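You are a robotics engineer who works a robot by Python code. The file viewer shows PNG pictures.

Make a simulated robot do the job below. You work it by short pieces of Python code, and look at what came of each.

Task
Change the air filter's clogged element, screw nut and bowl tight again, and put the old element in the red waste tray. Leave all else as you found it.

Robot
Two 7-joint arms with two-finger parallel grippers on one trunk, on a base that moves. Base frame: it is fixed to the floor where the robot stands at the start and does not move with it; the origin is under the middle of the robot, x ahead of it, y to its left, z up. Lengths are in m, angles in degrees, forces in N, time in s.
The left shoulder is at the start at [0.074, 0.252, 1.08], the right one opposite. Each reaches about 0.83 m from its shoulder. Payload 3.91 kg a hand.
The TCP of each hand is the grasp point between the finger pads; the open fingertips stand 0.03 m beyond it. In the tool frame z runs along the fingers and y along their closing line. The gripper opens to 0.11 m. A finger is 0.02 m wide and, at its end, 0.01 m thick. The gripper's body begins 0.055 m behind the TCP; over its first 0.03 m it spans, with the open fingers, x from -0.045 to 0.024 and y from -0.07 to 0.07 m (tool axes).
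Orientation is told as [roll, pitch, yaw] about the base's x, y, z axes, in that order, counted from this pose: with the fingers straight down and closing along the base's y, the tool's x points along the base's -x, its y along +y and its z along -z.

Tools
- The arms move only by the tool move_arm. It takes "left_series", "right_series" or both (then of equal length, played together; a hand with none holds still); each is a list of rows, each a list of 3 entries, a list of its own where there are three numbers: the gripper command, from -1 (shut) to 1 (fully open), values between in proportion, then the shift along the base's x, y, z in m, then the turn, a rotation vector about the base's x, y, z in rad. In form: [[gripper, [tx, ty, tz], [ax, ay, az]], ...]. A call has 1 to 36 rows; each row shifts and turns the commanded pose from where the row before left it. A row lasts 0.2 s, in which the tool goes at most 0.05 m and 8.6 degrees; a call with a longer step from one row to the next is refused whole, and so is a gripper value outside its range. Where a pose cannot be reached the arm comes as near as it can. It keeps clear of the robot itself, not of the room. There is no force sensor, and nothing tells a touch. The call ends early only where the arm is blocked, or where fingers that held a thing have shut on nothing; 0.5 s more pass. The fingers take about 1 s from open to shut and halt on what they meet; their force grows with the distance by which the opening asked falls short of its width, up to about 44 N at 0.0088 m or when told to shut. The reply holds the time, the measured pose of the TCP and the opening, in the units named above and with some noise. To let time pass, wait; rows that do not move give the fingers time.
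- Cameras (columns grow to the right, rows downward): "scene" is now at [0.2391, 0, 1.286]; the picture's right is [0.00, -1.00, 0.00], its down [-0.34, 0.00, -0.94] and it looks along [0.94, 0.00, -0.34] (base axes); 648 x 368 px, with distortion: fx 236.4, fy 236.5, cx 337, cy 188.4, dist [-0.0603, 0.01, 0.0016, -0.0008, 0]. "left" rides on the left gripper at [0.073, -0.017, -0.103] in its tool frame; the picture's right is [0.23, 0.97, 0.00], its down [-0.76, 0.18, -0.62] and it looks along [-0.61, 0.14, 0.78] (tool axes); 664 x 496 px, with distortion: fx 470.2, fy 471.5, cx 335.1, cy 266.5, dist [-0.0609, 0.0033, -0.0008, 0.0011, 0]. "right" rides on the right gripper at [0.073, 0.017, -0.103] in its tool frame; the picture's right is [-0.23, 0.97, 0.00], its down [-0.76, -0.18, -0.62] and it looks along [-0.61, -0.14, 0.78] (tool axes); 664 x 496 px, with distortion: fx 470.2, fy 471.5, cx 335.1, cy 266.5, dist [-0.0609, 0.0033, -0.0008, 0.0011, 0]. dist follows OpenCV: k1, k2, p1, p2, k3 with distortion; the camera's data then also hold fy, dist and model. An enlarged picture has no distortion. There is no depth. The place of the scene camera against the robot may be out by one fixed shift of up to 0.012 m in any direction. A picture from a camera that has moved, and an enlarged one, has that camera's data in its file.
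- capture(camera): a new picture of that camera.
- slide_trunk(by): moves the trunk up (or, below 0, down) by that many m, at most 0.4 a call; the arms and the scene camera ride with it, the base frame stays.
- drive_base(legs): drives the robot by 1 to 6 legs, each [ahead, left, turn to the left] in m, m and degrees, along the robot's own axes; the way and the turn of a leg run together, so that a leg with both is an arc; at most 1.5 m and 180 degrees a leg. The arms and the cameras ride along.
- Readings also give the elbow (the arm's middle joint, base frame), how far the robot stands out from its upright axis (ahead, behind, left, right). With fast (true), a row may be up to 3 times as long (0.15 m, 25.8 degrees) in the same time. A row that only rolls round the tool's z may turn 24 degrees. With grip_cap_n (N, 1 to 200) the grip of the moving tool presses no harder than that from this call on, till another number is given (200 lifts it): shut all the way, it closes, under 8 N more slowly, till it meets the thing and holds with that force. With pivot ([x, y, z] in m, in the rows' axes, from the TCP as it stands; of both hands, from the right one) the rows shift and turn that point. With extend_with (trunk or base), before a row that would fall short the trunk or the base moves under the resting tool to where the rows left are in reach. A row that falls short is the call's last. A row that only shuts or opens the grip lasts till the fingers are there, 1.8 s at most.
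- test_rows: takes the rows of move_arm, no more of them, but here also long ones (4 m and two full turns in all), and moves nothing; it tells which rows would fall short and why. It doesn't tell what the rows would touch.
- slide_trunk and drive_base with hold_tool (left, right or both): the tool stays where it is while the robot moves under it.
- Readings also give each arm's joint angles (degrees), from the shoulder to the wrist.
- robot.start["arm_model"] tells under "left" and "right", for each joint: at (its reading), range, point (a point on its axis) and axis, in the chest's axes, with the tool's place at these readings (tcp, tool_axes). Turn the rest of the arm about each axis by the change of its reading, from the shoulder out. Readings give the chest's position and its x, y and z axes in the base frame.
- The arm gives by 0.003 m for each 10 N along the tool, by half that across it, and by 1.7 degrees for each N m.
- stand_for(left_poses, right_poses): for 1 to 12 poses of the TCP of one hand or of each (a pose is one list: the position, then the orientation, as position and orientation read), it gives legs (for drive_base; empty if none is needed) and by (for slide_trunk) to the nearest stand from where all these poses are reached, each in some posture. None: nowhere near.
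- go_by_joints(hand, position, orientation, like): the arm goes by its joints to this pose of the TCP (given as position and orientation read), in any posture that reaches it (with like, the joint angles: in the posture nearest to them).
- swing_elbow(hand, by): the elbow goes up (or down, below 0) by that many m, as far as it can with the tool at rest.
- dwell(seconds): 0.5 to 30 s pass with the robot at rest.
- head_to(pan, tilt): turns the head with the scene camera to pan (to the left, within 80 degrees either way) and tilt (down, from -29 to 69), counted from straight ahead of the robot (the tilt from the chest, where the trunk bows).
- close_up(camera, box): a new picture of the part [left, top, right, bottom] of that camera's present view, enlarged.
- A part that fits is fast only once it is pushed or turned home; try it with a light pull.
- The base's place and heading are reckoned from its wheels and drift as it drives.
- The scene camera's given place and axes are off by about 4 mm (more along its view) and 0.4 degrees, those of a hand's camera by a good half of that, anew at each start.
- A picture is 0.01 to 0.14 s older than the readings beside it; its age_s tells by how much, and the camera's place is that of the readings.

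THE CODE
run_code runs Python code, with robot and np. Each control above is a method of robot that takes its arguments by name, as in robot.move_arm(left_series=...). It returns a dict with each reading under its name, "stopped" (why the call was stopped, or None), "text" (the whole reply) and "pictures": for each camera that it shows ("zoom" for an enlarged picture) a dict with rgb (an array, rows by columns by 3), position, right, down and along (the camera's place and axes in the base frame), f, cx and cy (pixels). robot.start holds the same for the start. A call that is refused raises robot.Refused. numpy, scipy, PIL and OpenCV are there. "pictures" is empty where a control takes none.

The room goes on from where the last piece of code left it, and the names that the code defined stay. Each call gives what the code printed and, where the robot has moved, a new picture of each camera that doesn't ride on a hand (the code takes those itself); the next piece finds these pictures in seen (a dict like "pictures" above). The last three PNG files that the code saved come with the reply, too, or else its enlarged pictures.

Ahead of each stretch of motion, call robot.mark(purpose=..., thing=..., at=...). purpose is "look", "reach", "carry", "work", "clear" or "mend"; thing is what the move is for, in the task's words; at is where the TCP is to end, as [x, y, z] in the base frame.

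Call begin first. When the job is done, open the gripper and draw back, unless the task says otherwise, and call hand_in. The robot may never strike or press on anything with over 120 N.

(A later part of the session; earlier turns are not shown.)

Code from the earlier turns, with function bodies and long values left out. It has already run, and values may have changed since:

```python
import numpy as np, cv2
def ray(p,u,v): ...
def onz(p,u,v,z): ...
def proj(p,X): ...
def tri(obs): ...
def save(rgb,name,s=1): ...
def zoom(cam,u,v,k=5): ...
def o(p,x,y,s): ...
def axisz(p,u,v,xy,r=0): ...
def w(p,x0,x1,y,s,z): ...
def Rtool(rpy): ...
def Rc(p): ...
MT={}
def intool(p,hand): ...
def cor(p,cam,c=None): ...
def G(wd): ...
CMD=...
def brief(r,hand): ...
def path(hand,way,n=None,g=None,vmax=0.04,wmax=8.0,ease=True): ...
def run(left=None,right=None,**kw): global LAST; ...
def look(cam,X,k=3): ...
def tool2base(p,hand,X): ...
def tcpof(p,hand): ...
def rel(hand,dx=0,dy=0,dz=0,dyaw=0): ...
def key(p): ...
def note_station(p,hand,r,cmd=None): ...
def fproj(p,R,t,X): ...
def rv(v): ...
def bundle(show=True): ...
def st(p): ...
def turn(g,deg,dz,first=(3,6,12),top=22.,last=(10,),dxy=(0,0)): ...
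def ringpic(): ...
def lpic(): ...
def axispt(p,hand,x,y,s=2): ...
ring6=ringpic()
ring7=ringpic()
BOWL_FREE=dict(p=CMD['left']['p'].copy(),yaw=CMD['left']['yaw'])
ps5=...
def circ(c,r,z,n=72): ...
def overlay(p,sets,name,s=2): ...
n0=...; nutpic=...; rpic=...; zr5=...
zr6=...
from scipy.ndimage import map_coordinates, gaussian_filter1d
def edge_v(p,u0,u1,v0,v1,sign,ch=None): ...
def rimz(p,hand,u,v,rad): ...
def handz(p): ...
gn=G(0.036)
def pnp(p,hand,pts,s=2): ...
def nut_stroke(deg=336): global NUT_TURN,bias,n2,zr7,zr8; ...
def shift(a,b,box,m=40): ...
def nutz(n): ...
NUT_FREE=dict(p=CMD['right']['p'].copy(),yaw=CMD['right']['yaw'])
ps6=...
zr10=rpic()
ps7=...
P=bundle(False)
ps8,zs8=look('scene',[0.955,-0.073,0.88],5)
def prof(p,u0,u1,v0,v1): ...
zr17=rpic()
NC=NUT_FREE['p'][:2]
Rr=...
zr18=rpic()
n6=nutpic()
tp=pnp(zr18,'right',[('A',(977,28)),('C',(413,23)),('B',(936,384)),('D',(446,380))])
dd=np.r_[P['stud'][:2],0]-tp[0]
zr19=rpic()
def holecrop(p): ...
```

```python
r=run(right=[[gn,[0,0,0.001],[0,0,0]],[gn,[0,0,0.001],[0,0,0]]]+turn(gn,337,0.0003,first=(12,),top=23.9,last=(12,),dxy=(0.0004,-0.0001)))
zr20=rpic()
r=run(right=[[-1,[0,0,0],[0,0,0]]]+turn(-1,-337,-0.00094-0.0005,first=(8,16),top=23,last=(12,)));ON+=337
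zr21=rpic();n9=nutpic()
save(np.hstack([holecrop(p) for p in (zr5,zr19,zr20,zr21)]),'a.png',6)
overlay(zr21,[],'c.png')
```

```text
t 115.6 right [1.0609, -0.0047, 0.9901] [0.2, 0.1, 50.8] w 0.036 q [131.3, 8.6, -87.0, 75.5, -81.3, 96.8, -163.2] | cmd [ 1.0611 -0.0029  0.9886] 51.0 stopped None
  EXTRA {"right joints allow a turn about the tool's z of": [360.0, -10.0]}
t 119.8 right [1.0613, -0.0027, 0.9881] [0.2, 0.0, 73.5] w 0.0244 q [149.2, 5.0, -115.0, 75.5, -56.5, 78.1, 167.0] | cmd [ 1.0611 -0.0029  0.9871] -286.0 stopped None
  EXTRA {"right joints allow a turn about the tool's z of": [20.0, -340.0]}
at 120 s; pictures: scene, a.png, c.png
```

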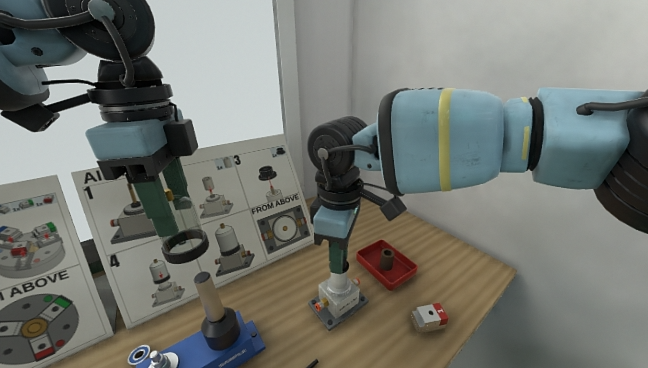

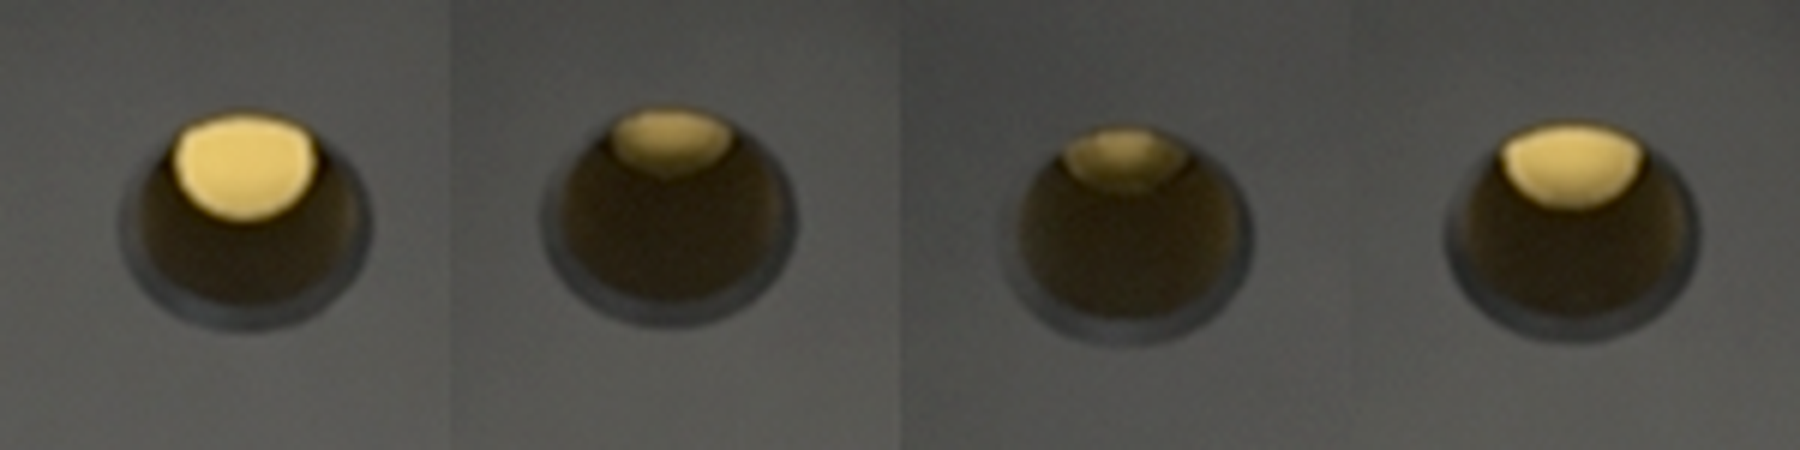

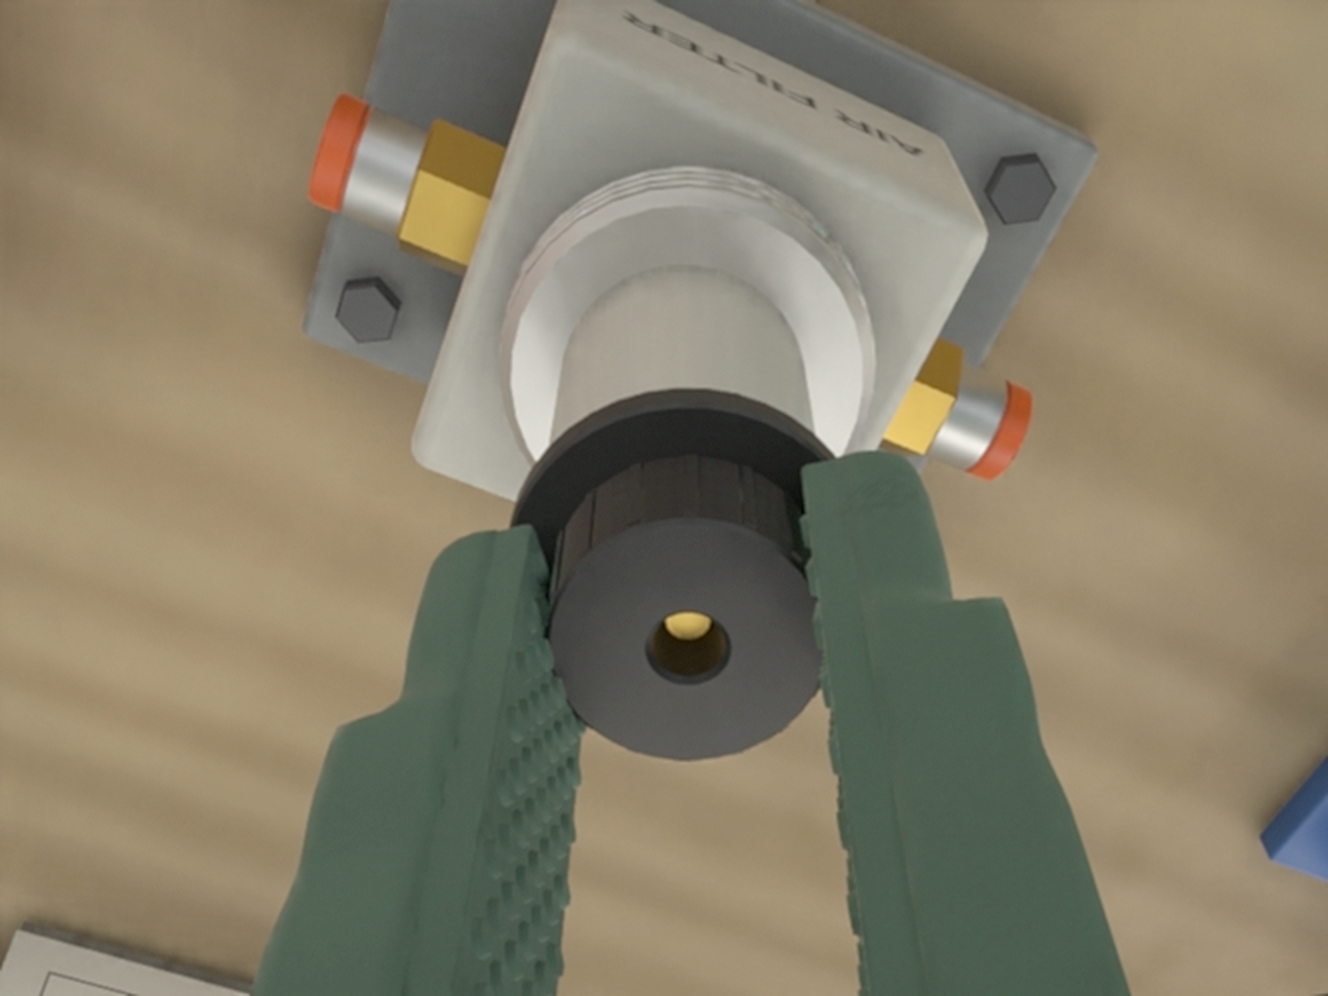

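```python
r=run(right=[[gn,[0,0,0],[0,0,0]]]+turn(gn,337,0.0008,first=(12,),top=23.9,last=(12,),dxy=(0.0001,0.0002)))
r=run(right=[[-1,[0,0,0],[0,0,0]]]+turn(-1,-337,-0.00094-0.0005,first=(8,16),top=23,last=(12,6)));ON+=337
zr22=rpic()
r=run(right=[[gn,[0,0,0],[0,0,0]]]+turn(gn,150,0.0005,first=(12,),top=23.9,last=(12,)))
zr23=rpic()
r=run(right=[[-1,[0,0,0],[0,0,0]]]+turn(-1,-55,-0.0004,first=(6,10),top=12,last=(8,5)));ON+=55
zr24=rpic();print(ON,tcpof(zr23,'right'),tcpof(zr24,'right'))
def knobcrop(p): return (255*(p['rgb'][185:390,240:450]/255.)**0.55).astype(np.uint8)
save(np.hstack([holecrop(p) for p in (zr5,zr22,zr23,zr24)]),'a.png',6)
save(np.hstack([knobcrop(p) for p in (zr23,zr24)]),'b.png',4)
```

```text
t 124.2 right [1.0612, -0.0024, 0.9886] [0.0, -0.1, 50.7] w 0.0365 q [130.3, 8.6, -86.3, 75.7, -82.3, 97.1, -162.9] | cmd [ 1.0612 -0.0027  0.9879] 51.0 stopped None
  EXTRA {"right joints allow a turn about the tool's z of": [360.0, -10.0]}
t 128.4 right [1.0613, -0.0025, 0.9877] [0.1, 0.0, 73.6] w 0.0244 q [148.1, 5.6, -113.3, 75.7, -58.4, 78.9, 167.8] | cmd [ 1.0612 -0.0027  0.9865] -286.0 stopped None
  EXTRA {"right joints allow a turn about the tool's z of": [20.0, -340.0]}
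t 130.8 right [1.0611, -0.0026, 0.9877] [-0.2, 0.1, -136.1] w 0.0357 q [137.8, 8.5, -97.4, 75.9, -72.7, 89.3, 22.2] | cmd [ 1.0612 -0.0027  0.987 ] -136.0 stopped None
  EXTRA {"right joints allow a turn about the tool's z of": [170.0, -190.0]}
t 133.0 right [1.0612, -0.0035, 0.9876] [0.1, 0.1, 168.6] w 0.0244 q [141.1, 7.8, -102.8, 75.8, -68.4, 85.8, 76.2] | cmd [ 1.0612 -0.0027  0.9866] -191.0 stopped None
  EXTRA {"right joints allow a turn about the tool's z of": [100.0, -250.0]}
1067 (array([ 1.0604, -0.0026,  0.9884]), array([  -0.23  ,    0.1674, -136.1481])) (array([ 1.0614, -0.0032,  0.9885]), array([ -0.023 ,  -0.0697, 168.705 ]))
at 133 s; pictures: scene, a.png, b.png
```

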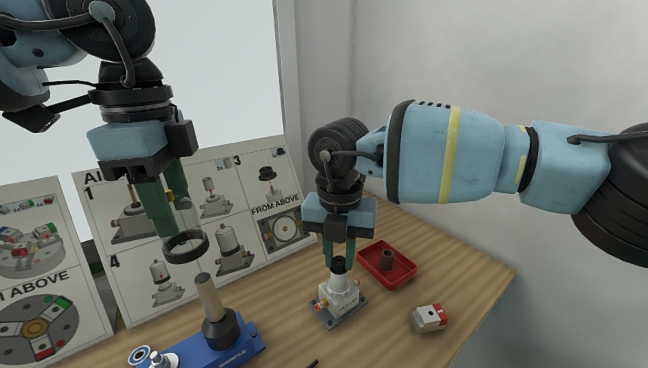

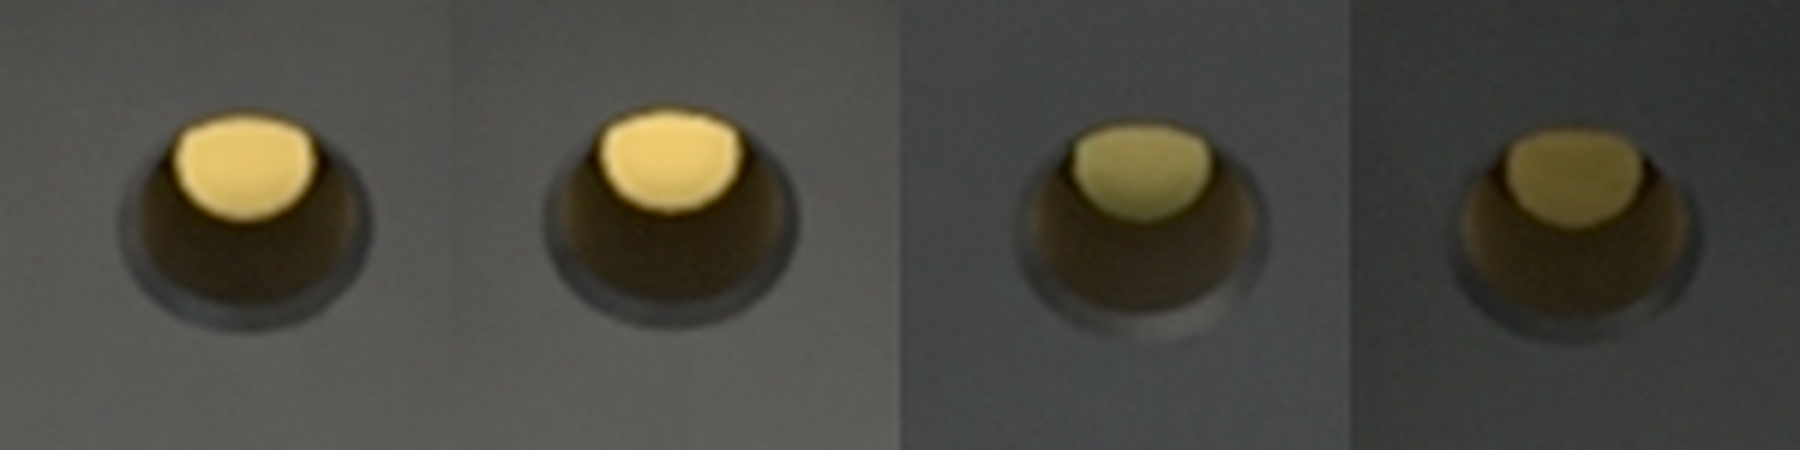

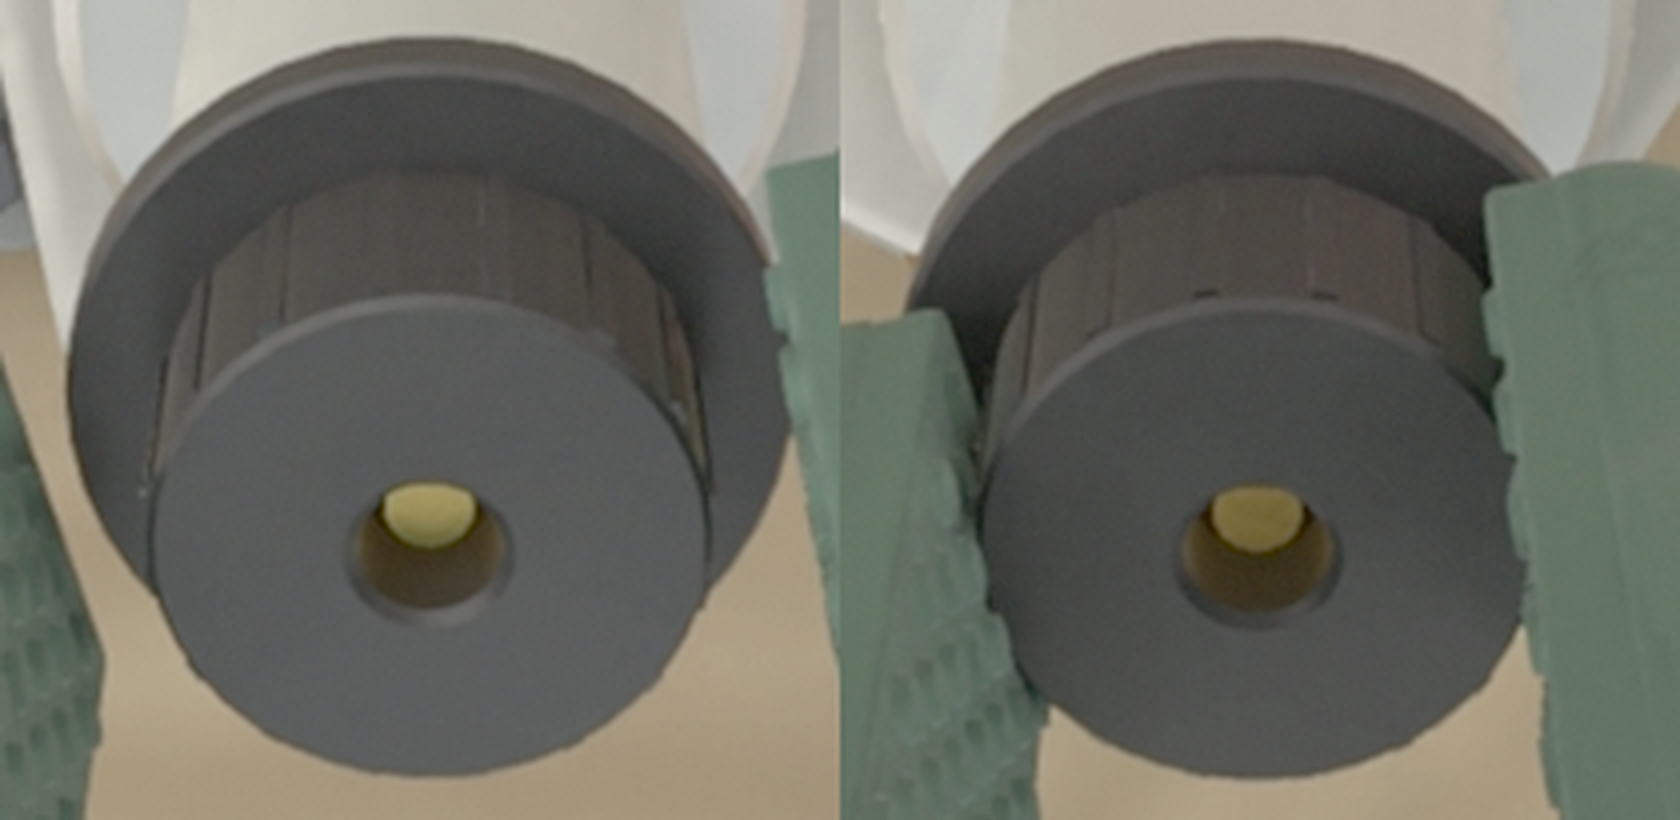

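```python
def lag(r,p,hand): 
    y=np.array([r[hand+'_orientation'][2],tcpof(p,hand)[1][2]])
    return ((y-CMD[hand]['yaw']+180)%360-180)
def ribphase(p,hand,rad,z0,z1,N):
    a0=np.arctan2(MT[hand][1][1],MT[hand][1][0]);a=a0+np.radians(np.arange(-45,45,0.25));q=cor(intool(p,hand),hand);im=p['rgb'].astype(float).mean(2);S=[]
    for z in np.linspace(z0,z1,12):
        uv=proj(q,np.c_[rad*np.cos(a),rad*np.sin(a),np.full(len(a),z)]);S.append(map_coordinates(im,[uv[:,1],uv[:,0]],order=1))
    s=np.mean(S,0);return s-gaussian_filter1d(s,8)
def slip(p,q_,hand,rad,z0,z1,N):
    a=ribphase(p,hand,rad,z0,z1,N);b=ribphase(q_,hand,rad,z0,z1,N);m=int(180/N*4)
    c=[np.dot(a[m:-m],np.roll(b,-k)[m:-m]) for k in range(-m,m+1)];return (np.argmax(c)-m)/4
seq=[zr24];print(lag(r,zr24,'right'))
for k in range(6):
    r=run(right=[[-1,[0,0,-0.00002],[0,0,np.radians(-7)]],[-1,[0,0,-0.00002],[0,0,np.radians(-5)]]]);ON+=12
    seq.append(rpic());lg=lag(r,seq[-1],'right');sl=slip(seq[-2],seq[-1],'right',0.0131,0.022,0.029,16);print('ON',ON,'lag',lg,'slip',sl)
    if r['stopped'] or lg.mean()>0.15 or abs(sl)>2: break
save(np.hstack([knobcrop(p) for p in seq[-3:]]),'b.png',3)
```

```text
[-0.4   -0.295]
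t 133.7 right [1.0612, -0.0036, 0.9876] [0.1, 0.1, 156.6] w 0.0244 q [141.8, 7.6, -103.8, 75.8, -67.4, 85.1, 88.0] | cmd [ 1.0612 -0.0027  0.9866] -203.0 stopped None
  EXTRA {"right joints allow a turn about the tool's z of": [110.0, -260.0]}
ON 1079 lag [-0.4    -0.3817] slip 0.0
t 134.3 right [1.0612, -0.0036, 0.9875] [0.1, 0.1, 145.0] w 0.0244 q [142.4, 7.4, -104.8, 75.7, -66.6, 84.5, 99.2] | cmd [ 1.0612 -0.0027  0.9865] -215.0 stopped None
  EXTRA {"right joints allow a turn about the tool's z of": [90.0, -270.0]}
ON 1091 lag [0.     0.0728] slip 0.0
t 135.1 right [1.0612, -0.0037, 0.9875] [-0.1, 0.0, 132.9] w 0.0242 q [143.1, 7.3, -105.9, 75.8, -65.5, 83.7, 111.1] | cmd [ 1.0612 -0.0027  0.9865] -227.0 stopped None
  EXTRA {"right joints allow a turn about the tool's z of": [80.0, -280.0]}
ON 1103 lag [-0.1   -0.138] slip -7.0
at 135 s; pictures: scene, b.png
```

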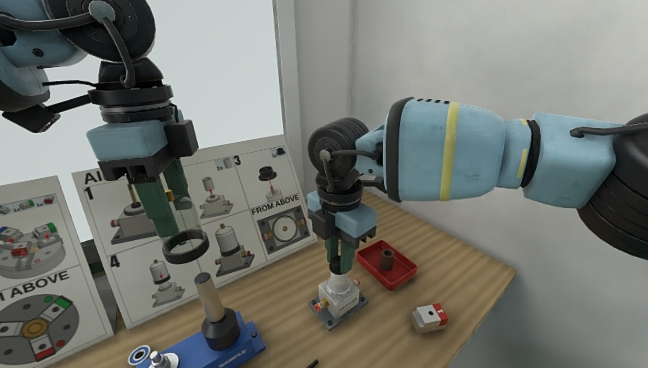

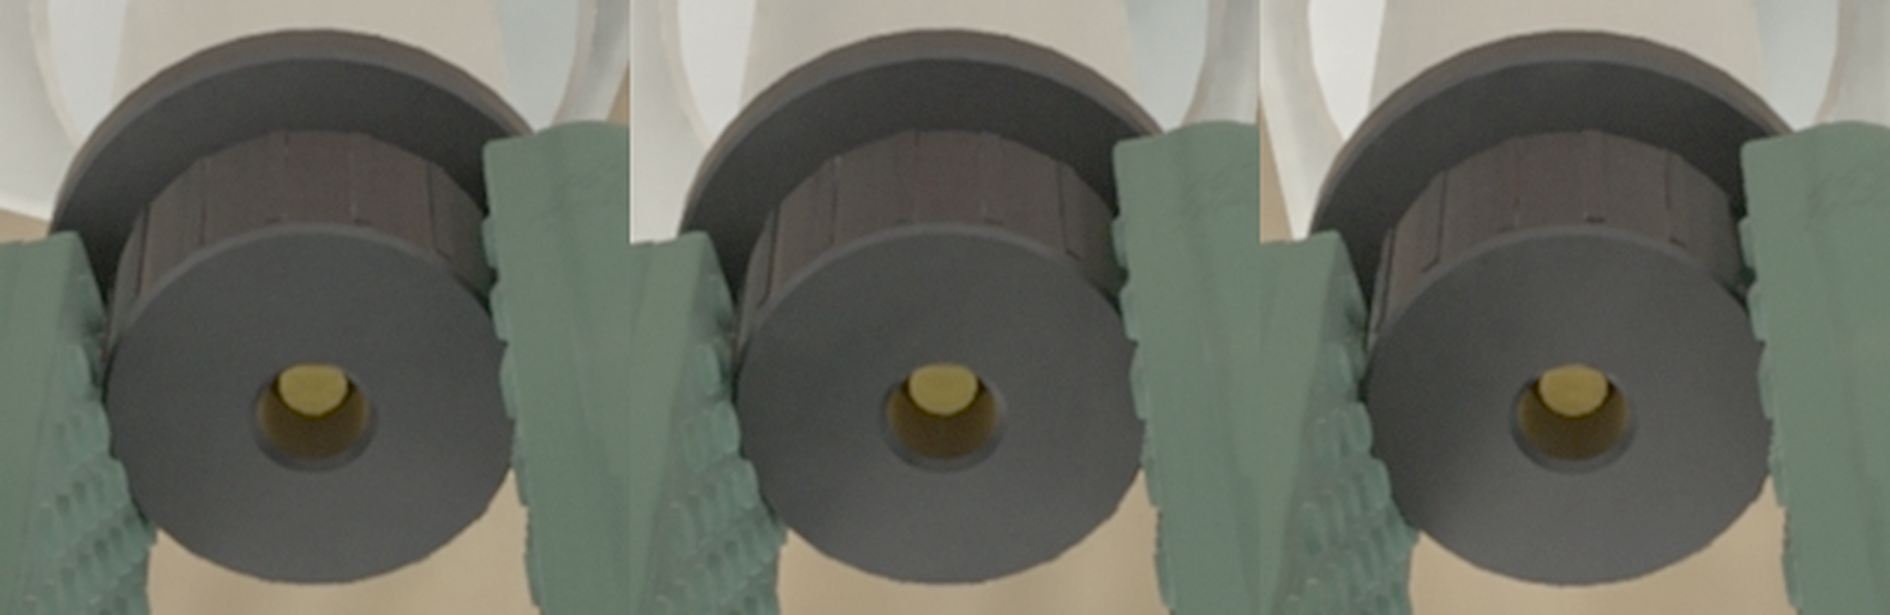

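```python
r=run(right=[[-1,[0,0,0],[0,0,np.radians(-4)]],[-1,[0,0,0],[0,0,np.radians(-4)]]]);ON+=8
seq.append(rpic());print('ON',ON,'lag',lag(r,seq[-1],'right'),'slip',slip(seq[-2],seq[-1],'right',0.0131,0.022,0.029,16))
n10=nutpic()
save(np.hstack([knobcrop(p) for p in seq[-3:]]),'b.png',3)
save(np.hstack([holecrop(p) for p in (zr5,seq[-1])]),'a.png',6)
save(np.hstack([n['rgb'][80:350,240:410] for n in (n0,n10)]),'c.png',3.5)
```

```text
t 135.8 right [1.061, -0.0034, 0.9875] [0.0, 0.1, 125.3] w 0.024 q [143.6, 7.1, -106.6, 75.8, -64.9, 83.3, 118.5] | cmd [ 1.0612 -0.0027  0.9865] -235.0 stopped None
  EXTRA {"right joints allow a turn about the tool's z of": [70.0, -290.0]}
ON 1111 lag [0.3    0.2993] slip -3.25
at 136 s; pictures: scene, b.png, a.png, c.png
```

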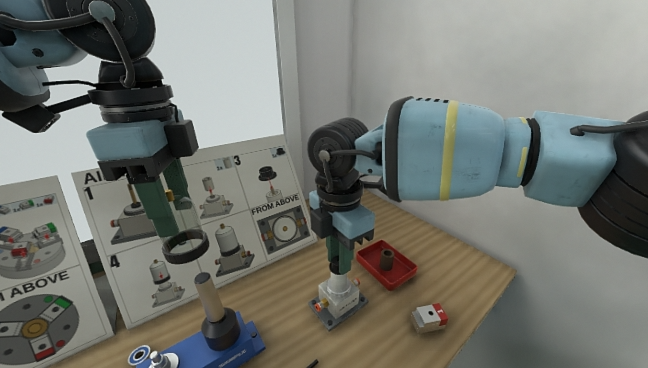

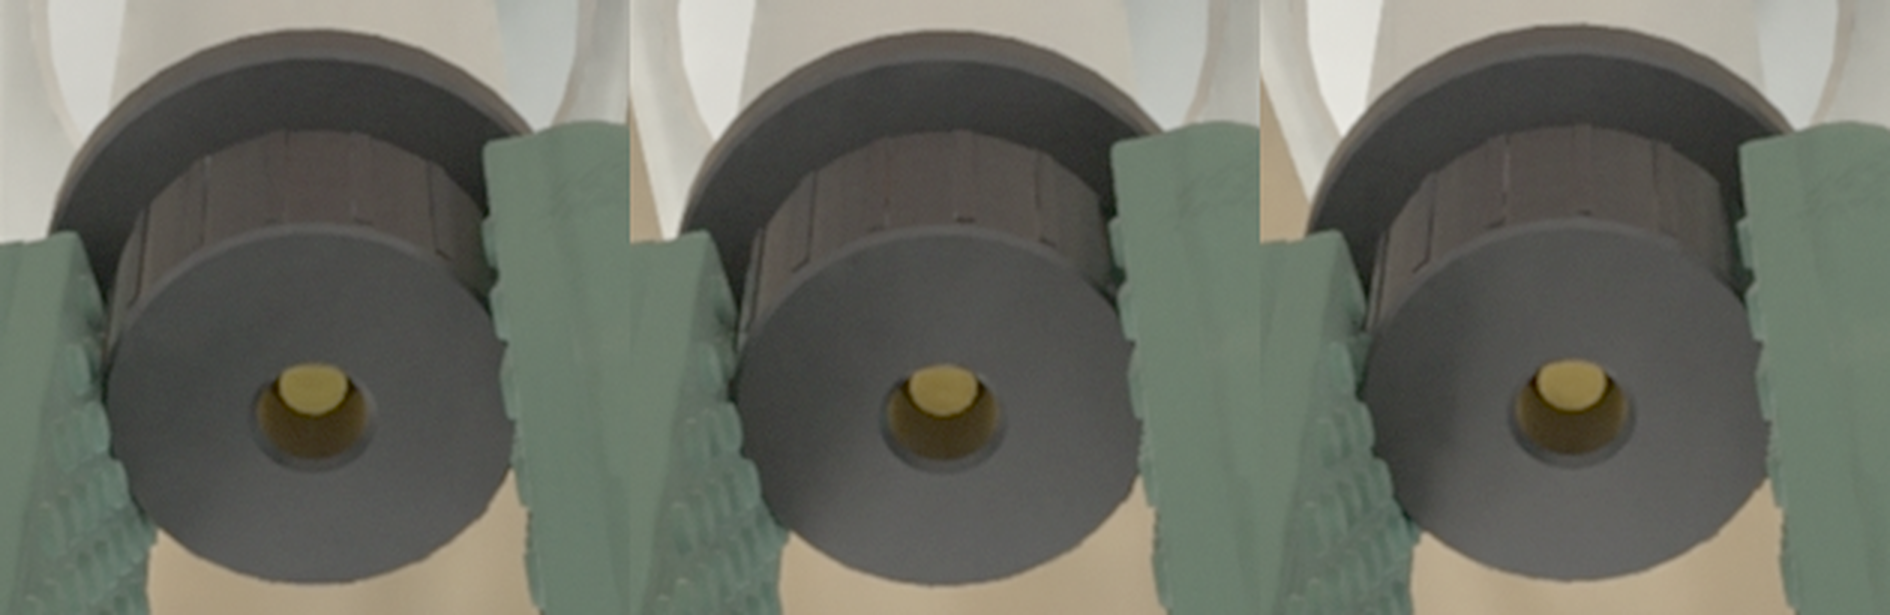

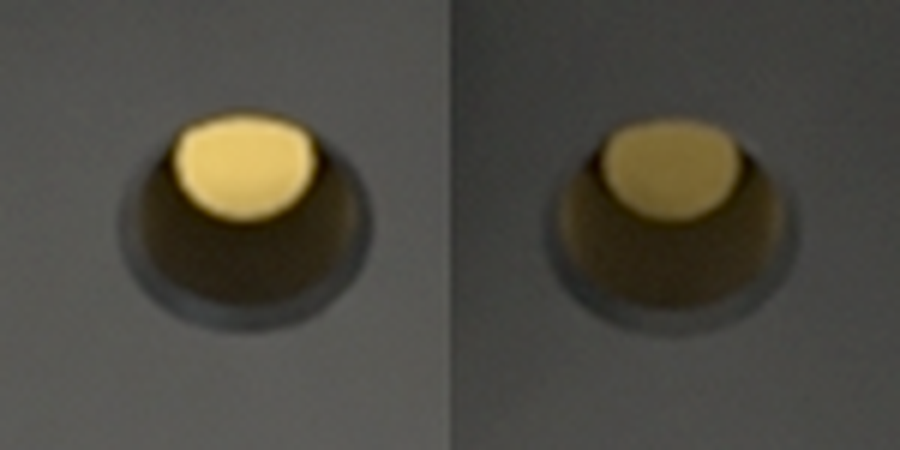

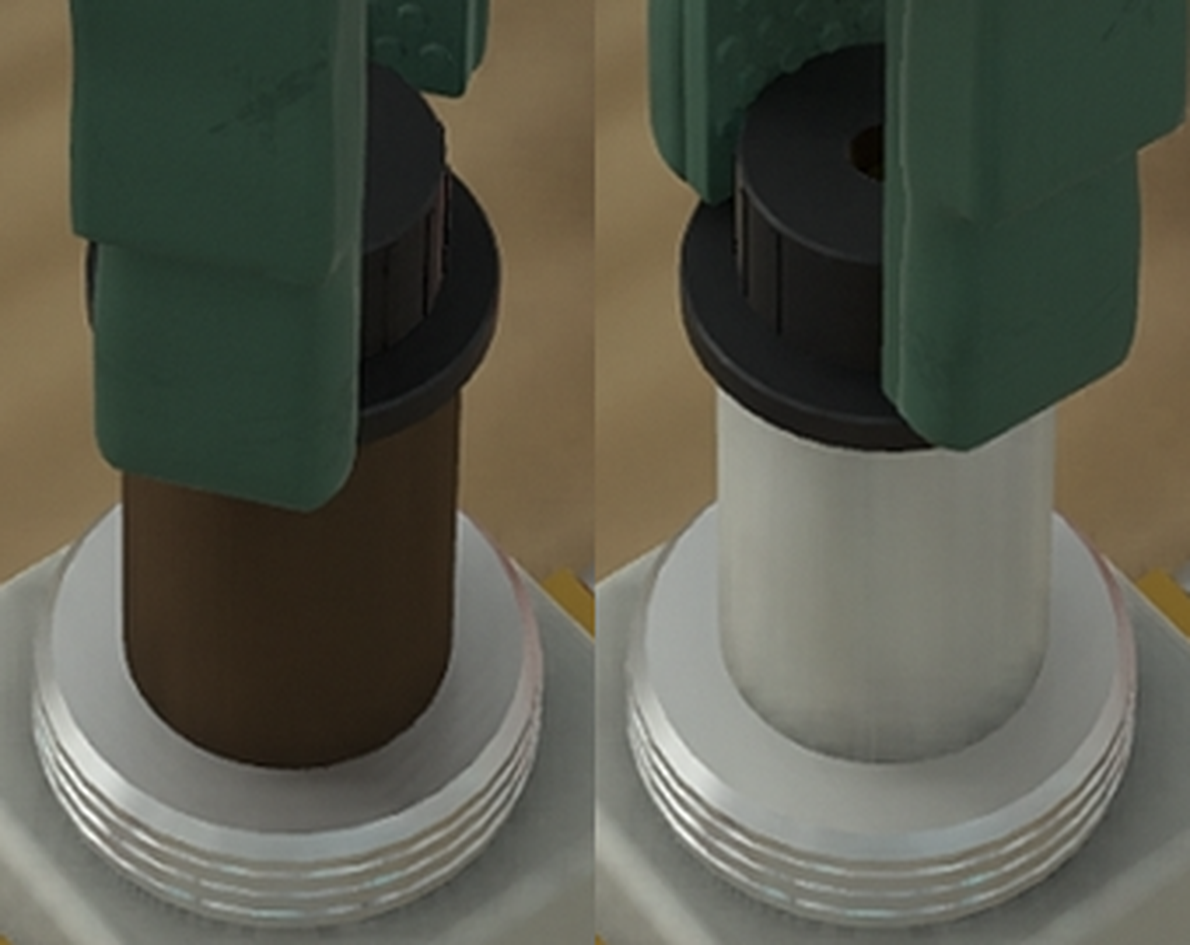

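```python
for k in range(3):
    r=run(right=[[-1,[0,0,0],[0,0,np.radians(-4.5)]],[-1,[0,0,0],[0,0,np.radians(-4.5)]]]);ON+=9
    seq.append(rpic());sl=slip(seq[-2],seq[-1],'right',0.0131,0.022,0.029,16);lg=lag(r,seq[-1],'right');print('ON',ON,'lag',lg,'slip',sl)
    if r['stopped'] or abs(sl)>7 or lg.mean()>1.2: break
save(np.hstack([knobcrop(p) for p in seq[-3:]]),'b.png',3)
```

```text
t 136.5 right [1.0609, -0.0033, 0.9875] [0.0, 0.0, 116.6] w 0.0241 q [144.2, 6.9, -107.4, 75.8, -64.1, 82.7, 127.0] | cmd [ 1.0612 -0.0027  0.9865] -244.0 stopped None
  EXTRA {"right joints allow a turn about the tool's z of": [60.0, -300.0]}
ON 1120 lag [0.6    0.5651] slip -2.5
t 137.3 right [1.0606, -0.0023, 0.9868] [0.1, -0.1, 107.5] w 0.0242 q [145.7, 6.4, -109.8, 75.8, -61.9, 81.1, 135.3] | cmd [ 1.0612 -0.0027  0.9865] -253.0 stopped None
  EXTRA {"right joints allow a turn about the tool's z of": [60.0, -310.0]}
ON 1129 lag [0.5    0.4996] slip -2.75
t 138.2 right [1.0608, -0.0025, 0.9868] [-0.2, 0.0, 98.2] w 0.0248 q [146.4, 6.1, -110.8, 75.8, -60.9, 80.5, 144.3] | cmd [ 1.0612 -0.0027  0.9865] -262.0 stopped None
  EXTRA {"right joints allow a turn about the tool's z of": [30.0, -320.0]}
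ON 1138 lag [0.2    0.1155] slip -9.0
at 138 s; pictures: scene, b.png
```

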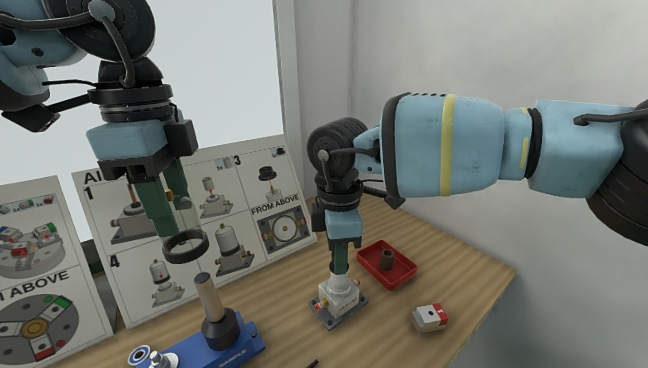

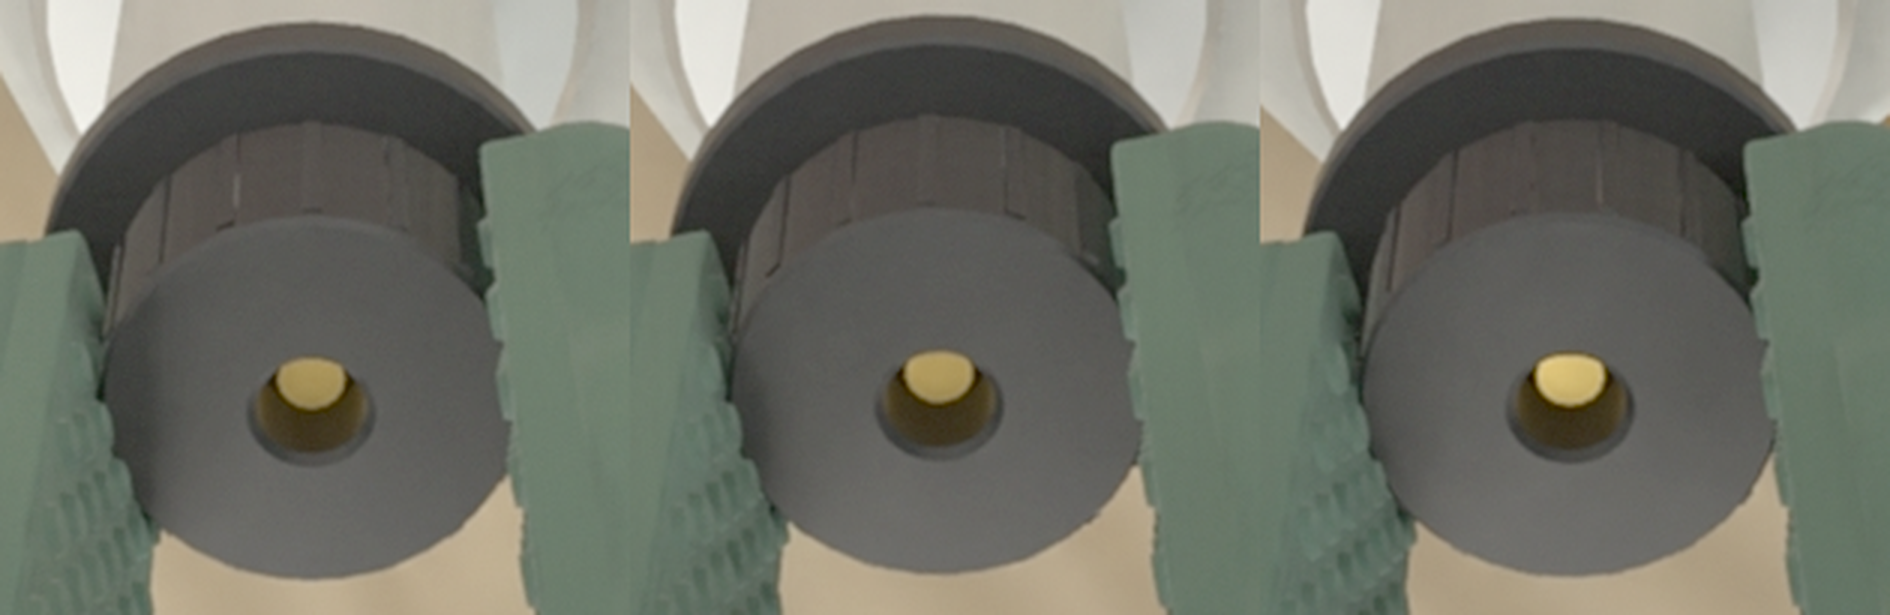

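```python
print('slip at first loosening',slip(zr5,zr6,'right',0.0131,0.022,0.029,16))
robot.mark(purpose='clear',thing='nut',at=[0.97,-0.22,1.08])
r=run(right=[[G(0.045),[0,0,0],[0,0,0]]])
zr25=rpic();print('spring back',slip(seq[-1],zr25,'right',0.0131,0.022,0.029,16),lag(r,zr25,'right'))
Rr=path('right',[rel('right',dz=0.025),([1.04,-0.07,1.055],-255),([0.97,-0.22,1.08],-245)],vmax=0.04,g=1.0)
BC=BOWL_FREE['p'][:2]
L=path('left',[([1.045,0.06,1.10],285),([*BC,1.05],285),([*BC,1.02],285),([*BC,0.967],285)],vmax=0.02)
print(len(L),len(Rr));print(CMD['left']['p']+np.cumsum([x[1] for x in L],0));print(CMD['right']['p']+np.cumsum([x[1] for x in Rr],0))
t=robot.test_rows(left_series=L,right_series=Rr+[[1,[0,0,0],[0,0,0]]]*(len(L)-len(Rr)));print(t['text'])
if t['text']=='every row is in reach':
    robot.mark(purpose='carry',thing='bowl',at=[1.0615,-0.003,0.962])
    r=run(left=L,right=Rr)
    zl13=lpic();ring8=ringpic()
    print(tcpof(zl13,'left'),r['left_elbow'])
    save(zl13['rgb'],'a.png',2);save(np.vstack([ring7['rgb'],ring8['rgb']]),'b.png',2)
```

```text
slip at first loosening -3.75
t 138.7 right [1.0608, -0.0027, 0.9867] [0.0, 0.0, 97.6] w 0.0447 q [146.4, 6.1, -110.9, 75.8, -60.9, 80.4, 144.7] | cmd [ 1.0612 -0.0027  0.9865] -262.0 stopped None
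  EXTRA {"right joints allow a turn about the tool's z of": [30.0, -320.0]}
spring back -0.25 [-0.4    -0.2992]
19 9
[[ 1.0027  0.2012  1.1249]
 [ 1.0077  0.185   1.1243]
 [ 1.0134  0.1663  1.1228]
 [ 1.0189  0.1482  1.1206]
 [ 1.0242  0.1306  1.1178]
 [ 1.0293  0.1135  1.1144]
 [ 1.0343  0.0968  1.1105]
 [ 1.039   0.0806  1.1062]
 [ 1.0436  0.0648  1.1015]
 [ 1.0483  0.0484  1.0957]
 [ 1.0536  0.0297  1.0866]
 [ 1.0584  0.0124  1.0748]
 [ 1.0618  0.0003  1.0613]
 [ 1.0628 -0.0032  1.0468]
 [ 1.0628 -0.0032  1.0281]
 [ 1.0628 -0.0032  1.0094]
 [ 1.0628 -0.0032  0.9909]
 [ 1.0628 -0.0032  0.9753]
 [ 1.0628 -0.0032  0.967 ]]
[[ 1.0612 -0.0027  1.004 ]
 [ 1.0588 -0.0108  1.0267]
 [ 1.0482 -0.0454  1.0465]
 [ 1.0363 -0.0799  1.0578]
 [ 1.0237 -0.1111  1.066 ]
 [ 1.0094 -0.1431  1.0728]
 [ 0.9934 -0.176   1.0775]
 [ 0.9784 -0.2046  1.0797]
 [ 0.97   -0.22    1.08  ]]
every row is in reach
t 143.6 left [1.0615, -0.0021, 0.9847] [0.4, -0.7, -74.9] w 0.0504 q [146.2, 6.0, -110.7, 75.7, -61.2, 79.7, 167.7] | cmd [ 1.0628 -0.0032  0.967 ] 285.0 stopped None
  EXTRA {"left joints allow a turn about the tool's z of": [340.0, -20.0], "right joints allow a turn about the tool's z of": [50.0, -300.0]}
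t 143.6 right [0.9712, -0.2207, 1.0805] [-0.1, 0.2, 114.8] w 0.1098 q [154.9, 46.0, -99.3, 107.4, -63.5, 97.6, 126.4] | cmd [ 0.97 -0.22  1.08] -245.0 stopped None
  EXTRA {"left joints allow a turn about the tool's z of": [340.0, -20.0], "right joints allow a turn about the tool's z of": [50.0, -300.0]}
(array([ 1.0618, -0.0022,  0.9845]), array([  0.3941,  -0.7115, -74.8786])) [0.8993, 0.2579, 1.2151]
at 144 s; pictures: scene, a.png, b.png
```

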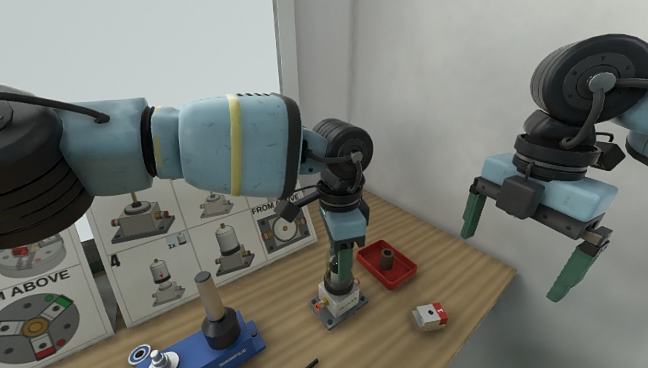

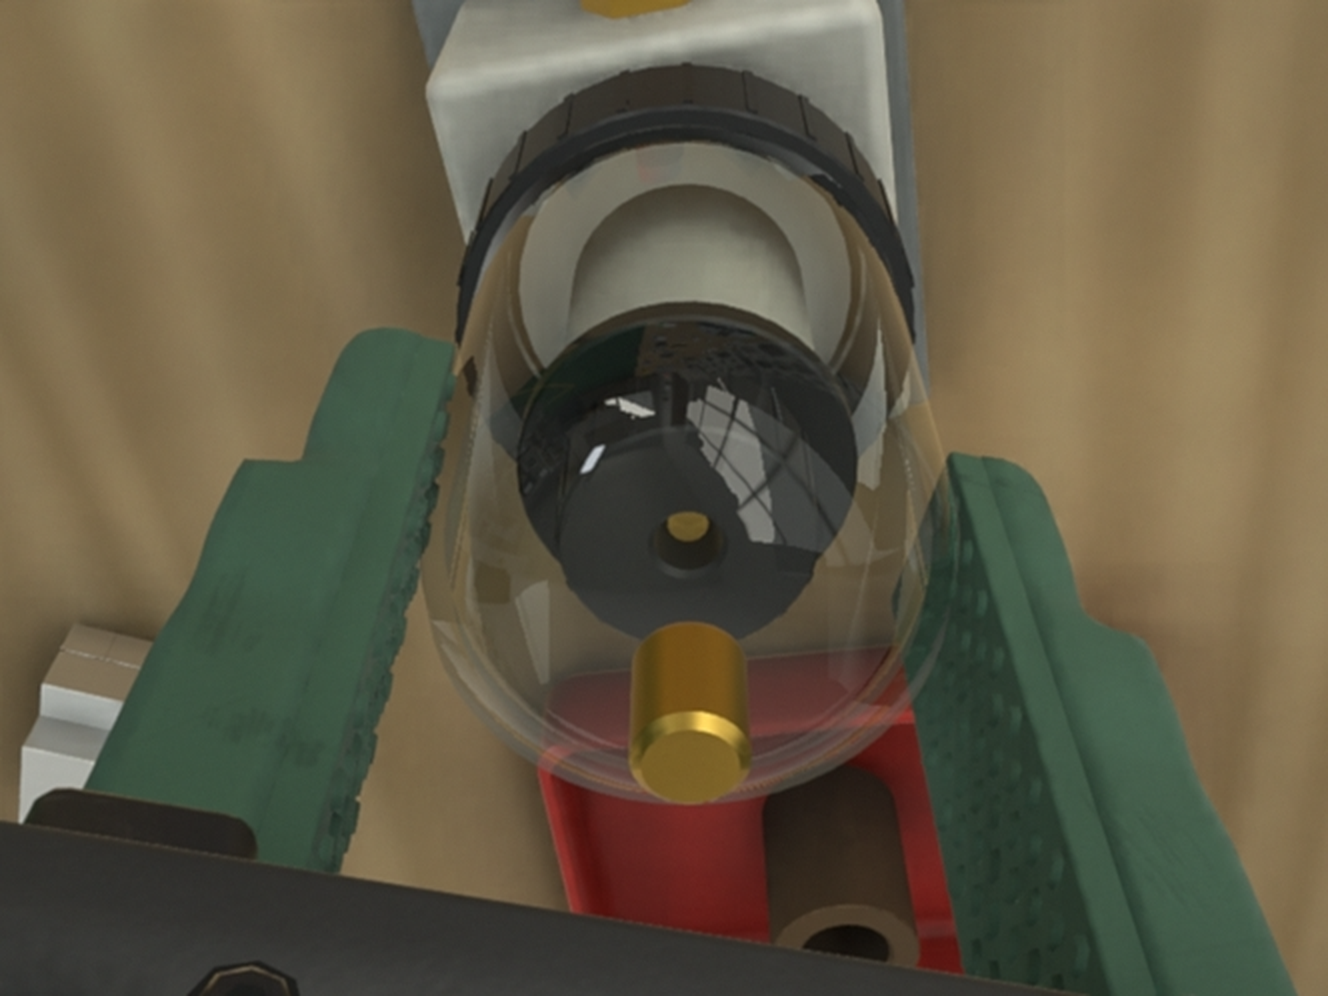

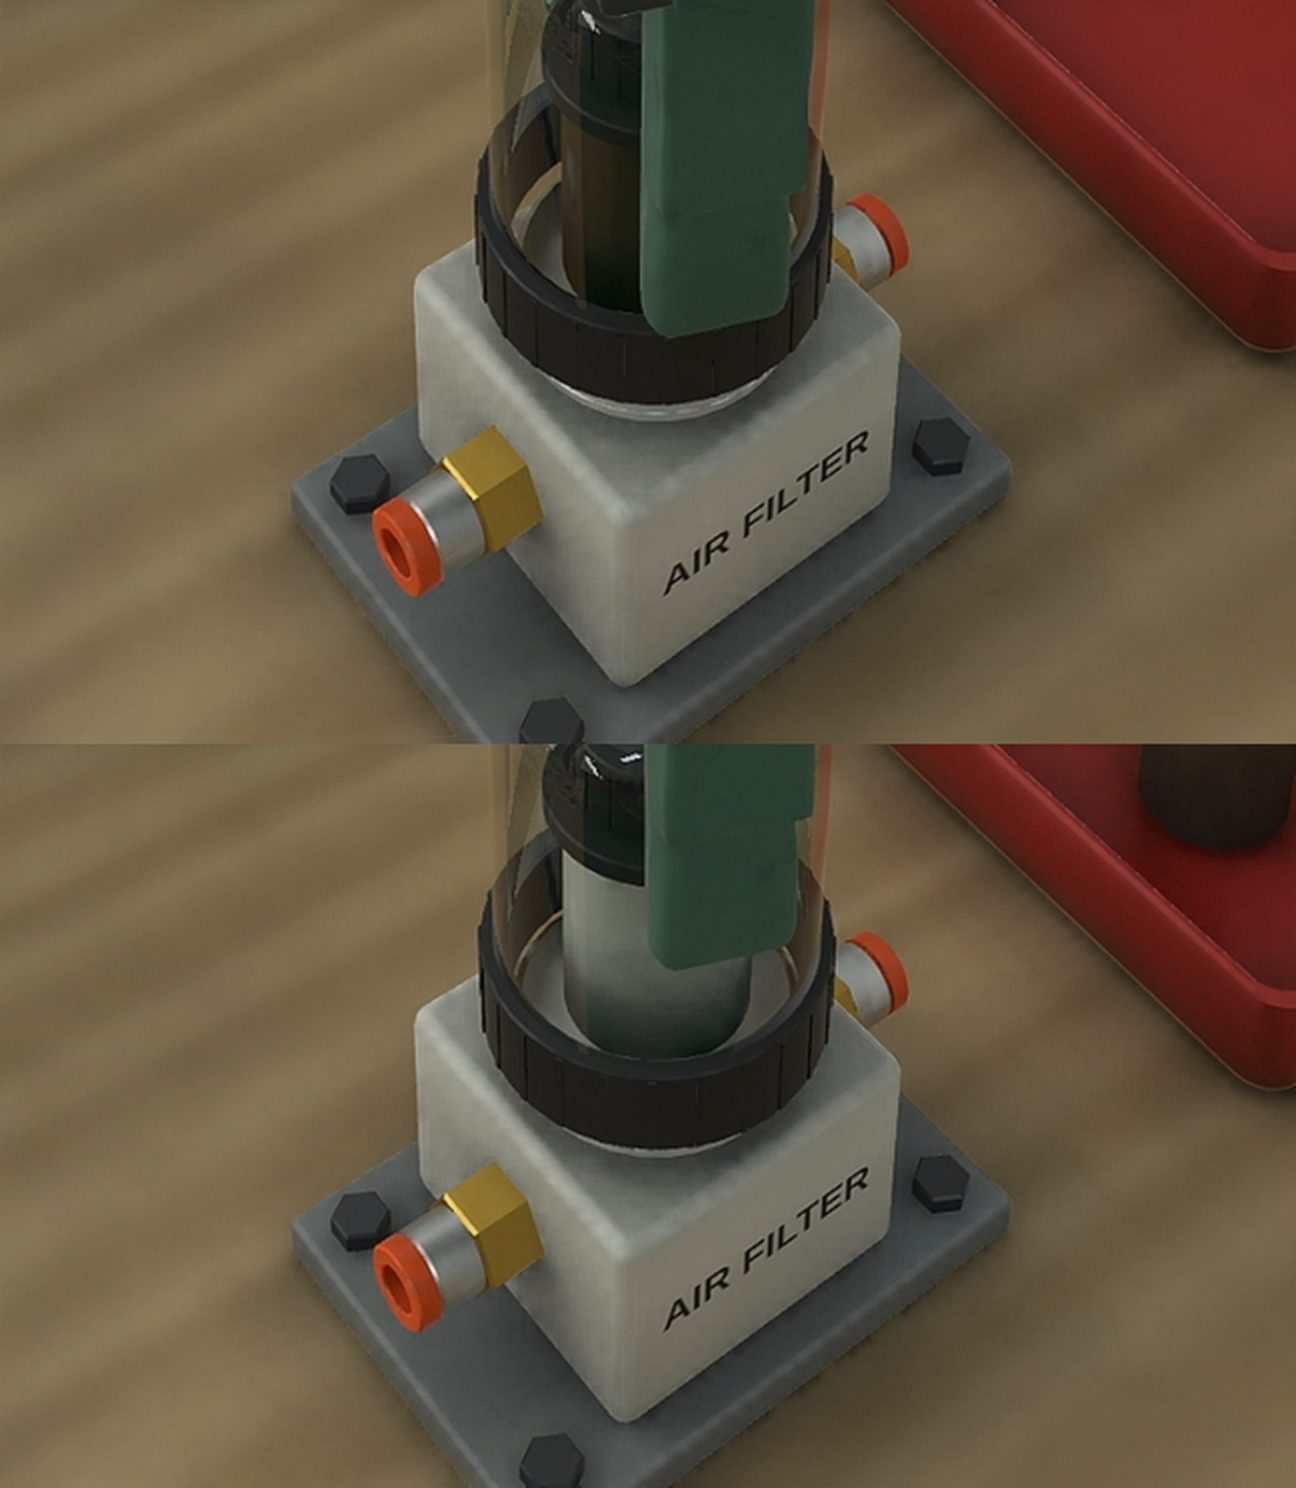

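```python
print(axispt(zl13,'left',688,543))
robot.mark(purpose='mend',thing='bowl',at=[1.0615,-0.003,0.984])
r=run(left=[[-1,[0,0,0.008],[0,0,0]],[-1,[0,0,0.0068],[0,0,0]]])
zl14=lpic();ring9=ringpic()
print(tcpof(zl14,'left'))
print('ring in earlier scene pictures',proj(cor(ps5,'scene'),[[0.998,0.21,1.126-0.045],[0.998,0.21,1.126-0.068]]))
save(np.hstack([p['rgb'][170:280,120:230] for p in (ps5,ps6,ps7,ps8)]),'c.png',4)
save(zl14['rgb'],'a.png',2);save(np.vstack([ring6['rgb'],ring9['rgb']]),'b.png',2)
```

```text
[-0.0067 -0.0268 17.4379]
t 144.4 left [1.0615, -0.0022, 0.9847] [0.3, -0.7, -75.0] w 0.0503 q [146.5, 6.2, -110.6, 76.2, -61.2, 79.7, 168.0] | cmd [ 1.0628 -0.0032  0.9818] 285.0 stopped None
  EXTRA {"left joints allow a turn about the tool's z of": [340.0, -20.0]}
(array([ 1.0618, -0.0022,  0.9846]), array([  0.3619,  -0.6787, -74.9528]))
ring in earlier scene pictures [[181.1171 229.3851]
 [186.0591 242.8433]]
at 144 s; pictures: scene, c.png, a.png, b.png
```

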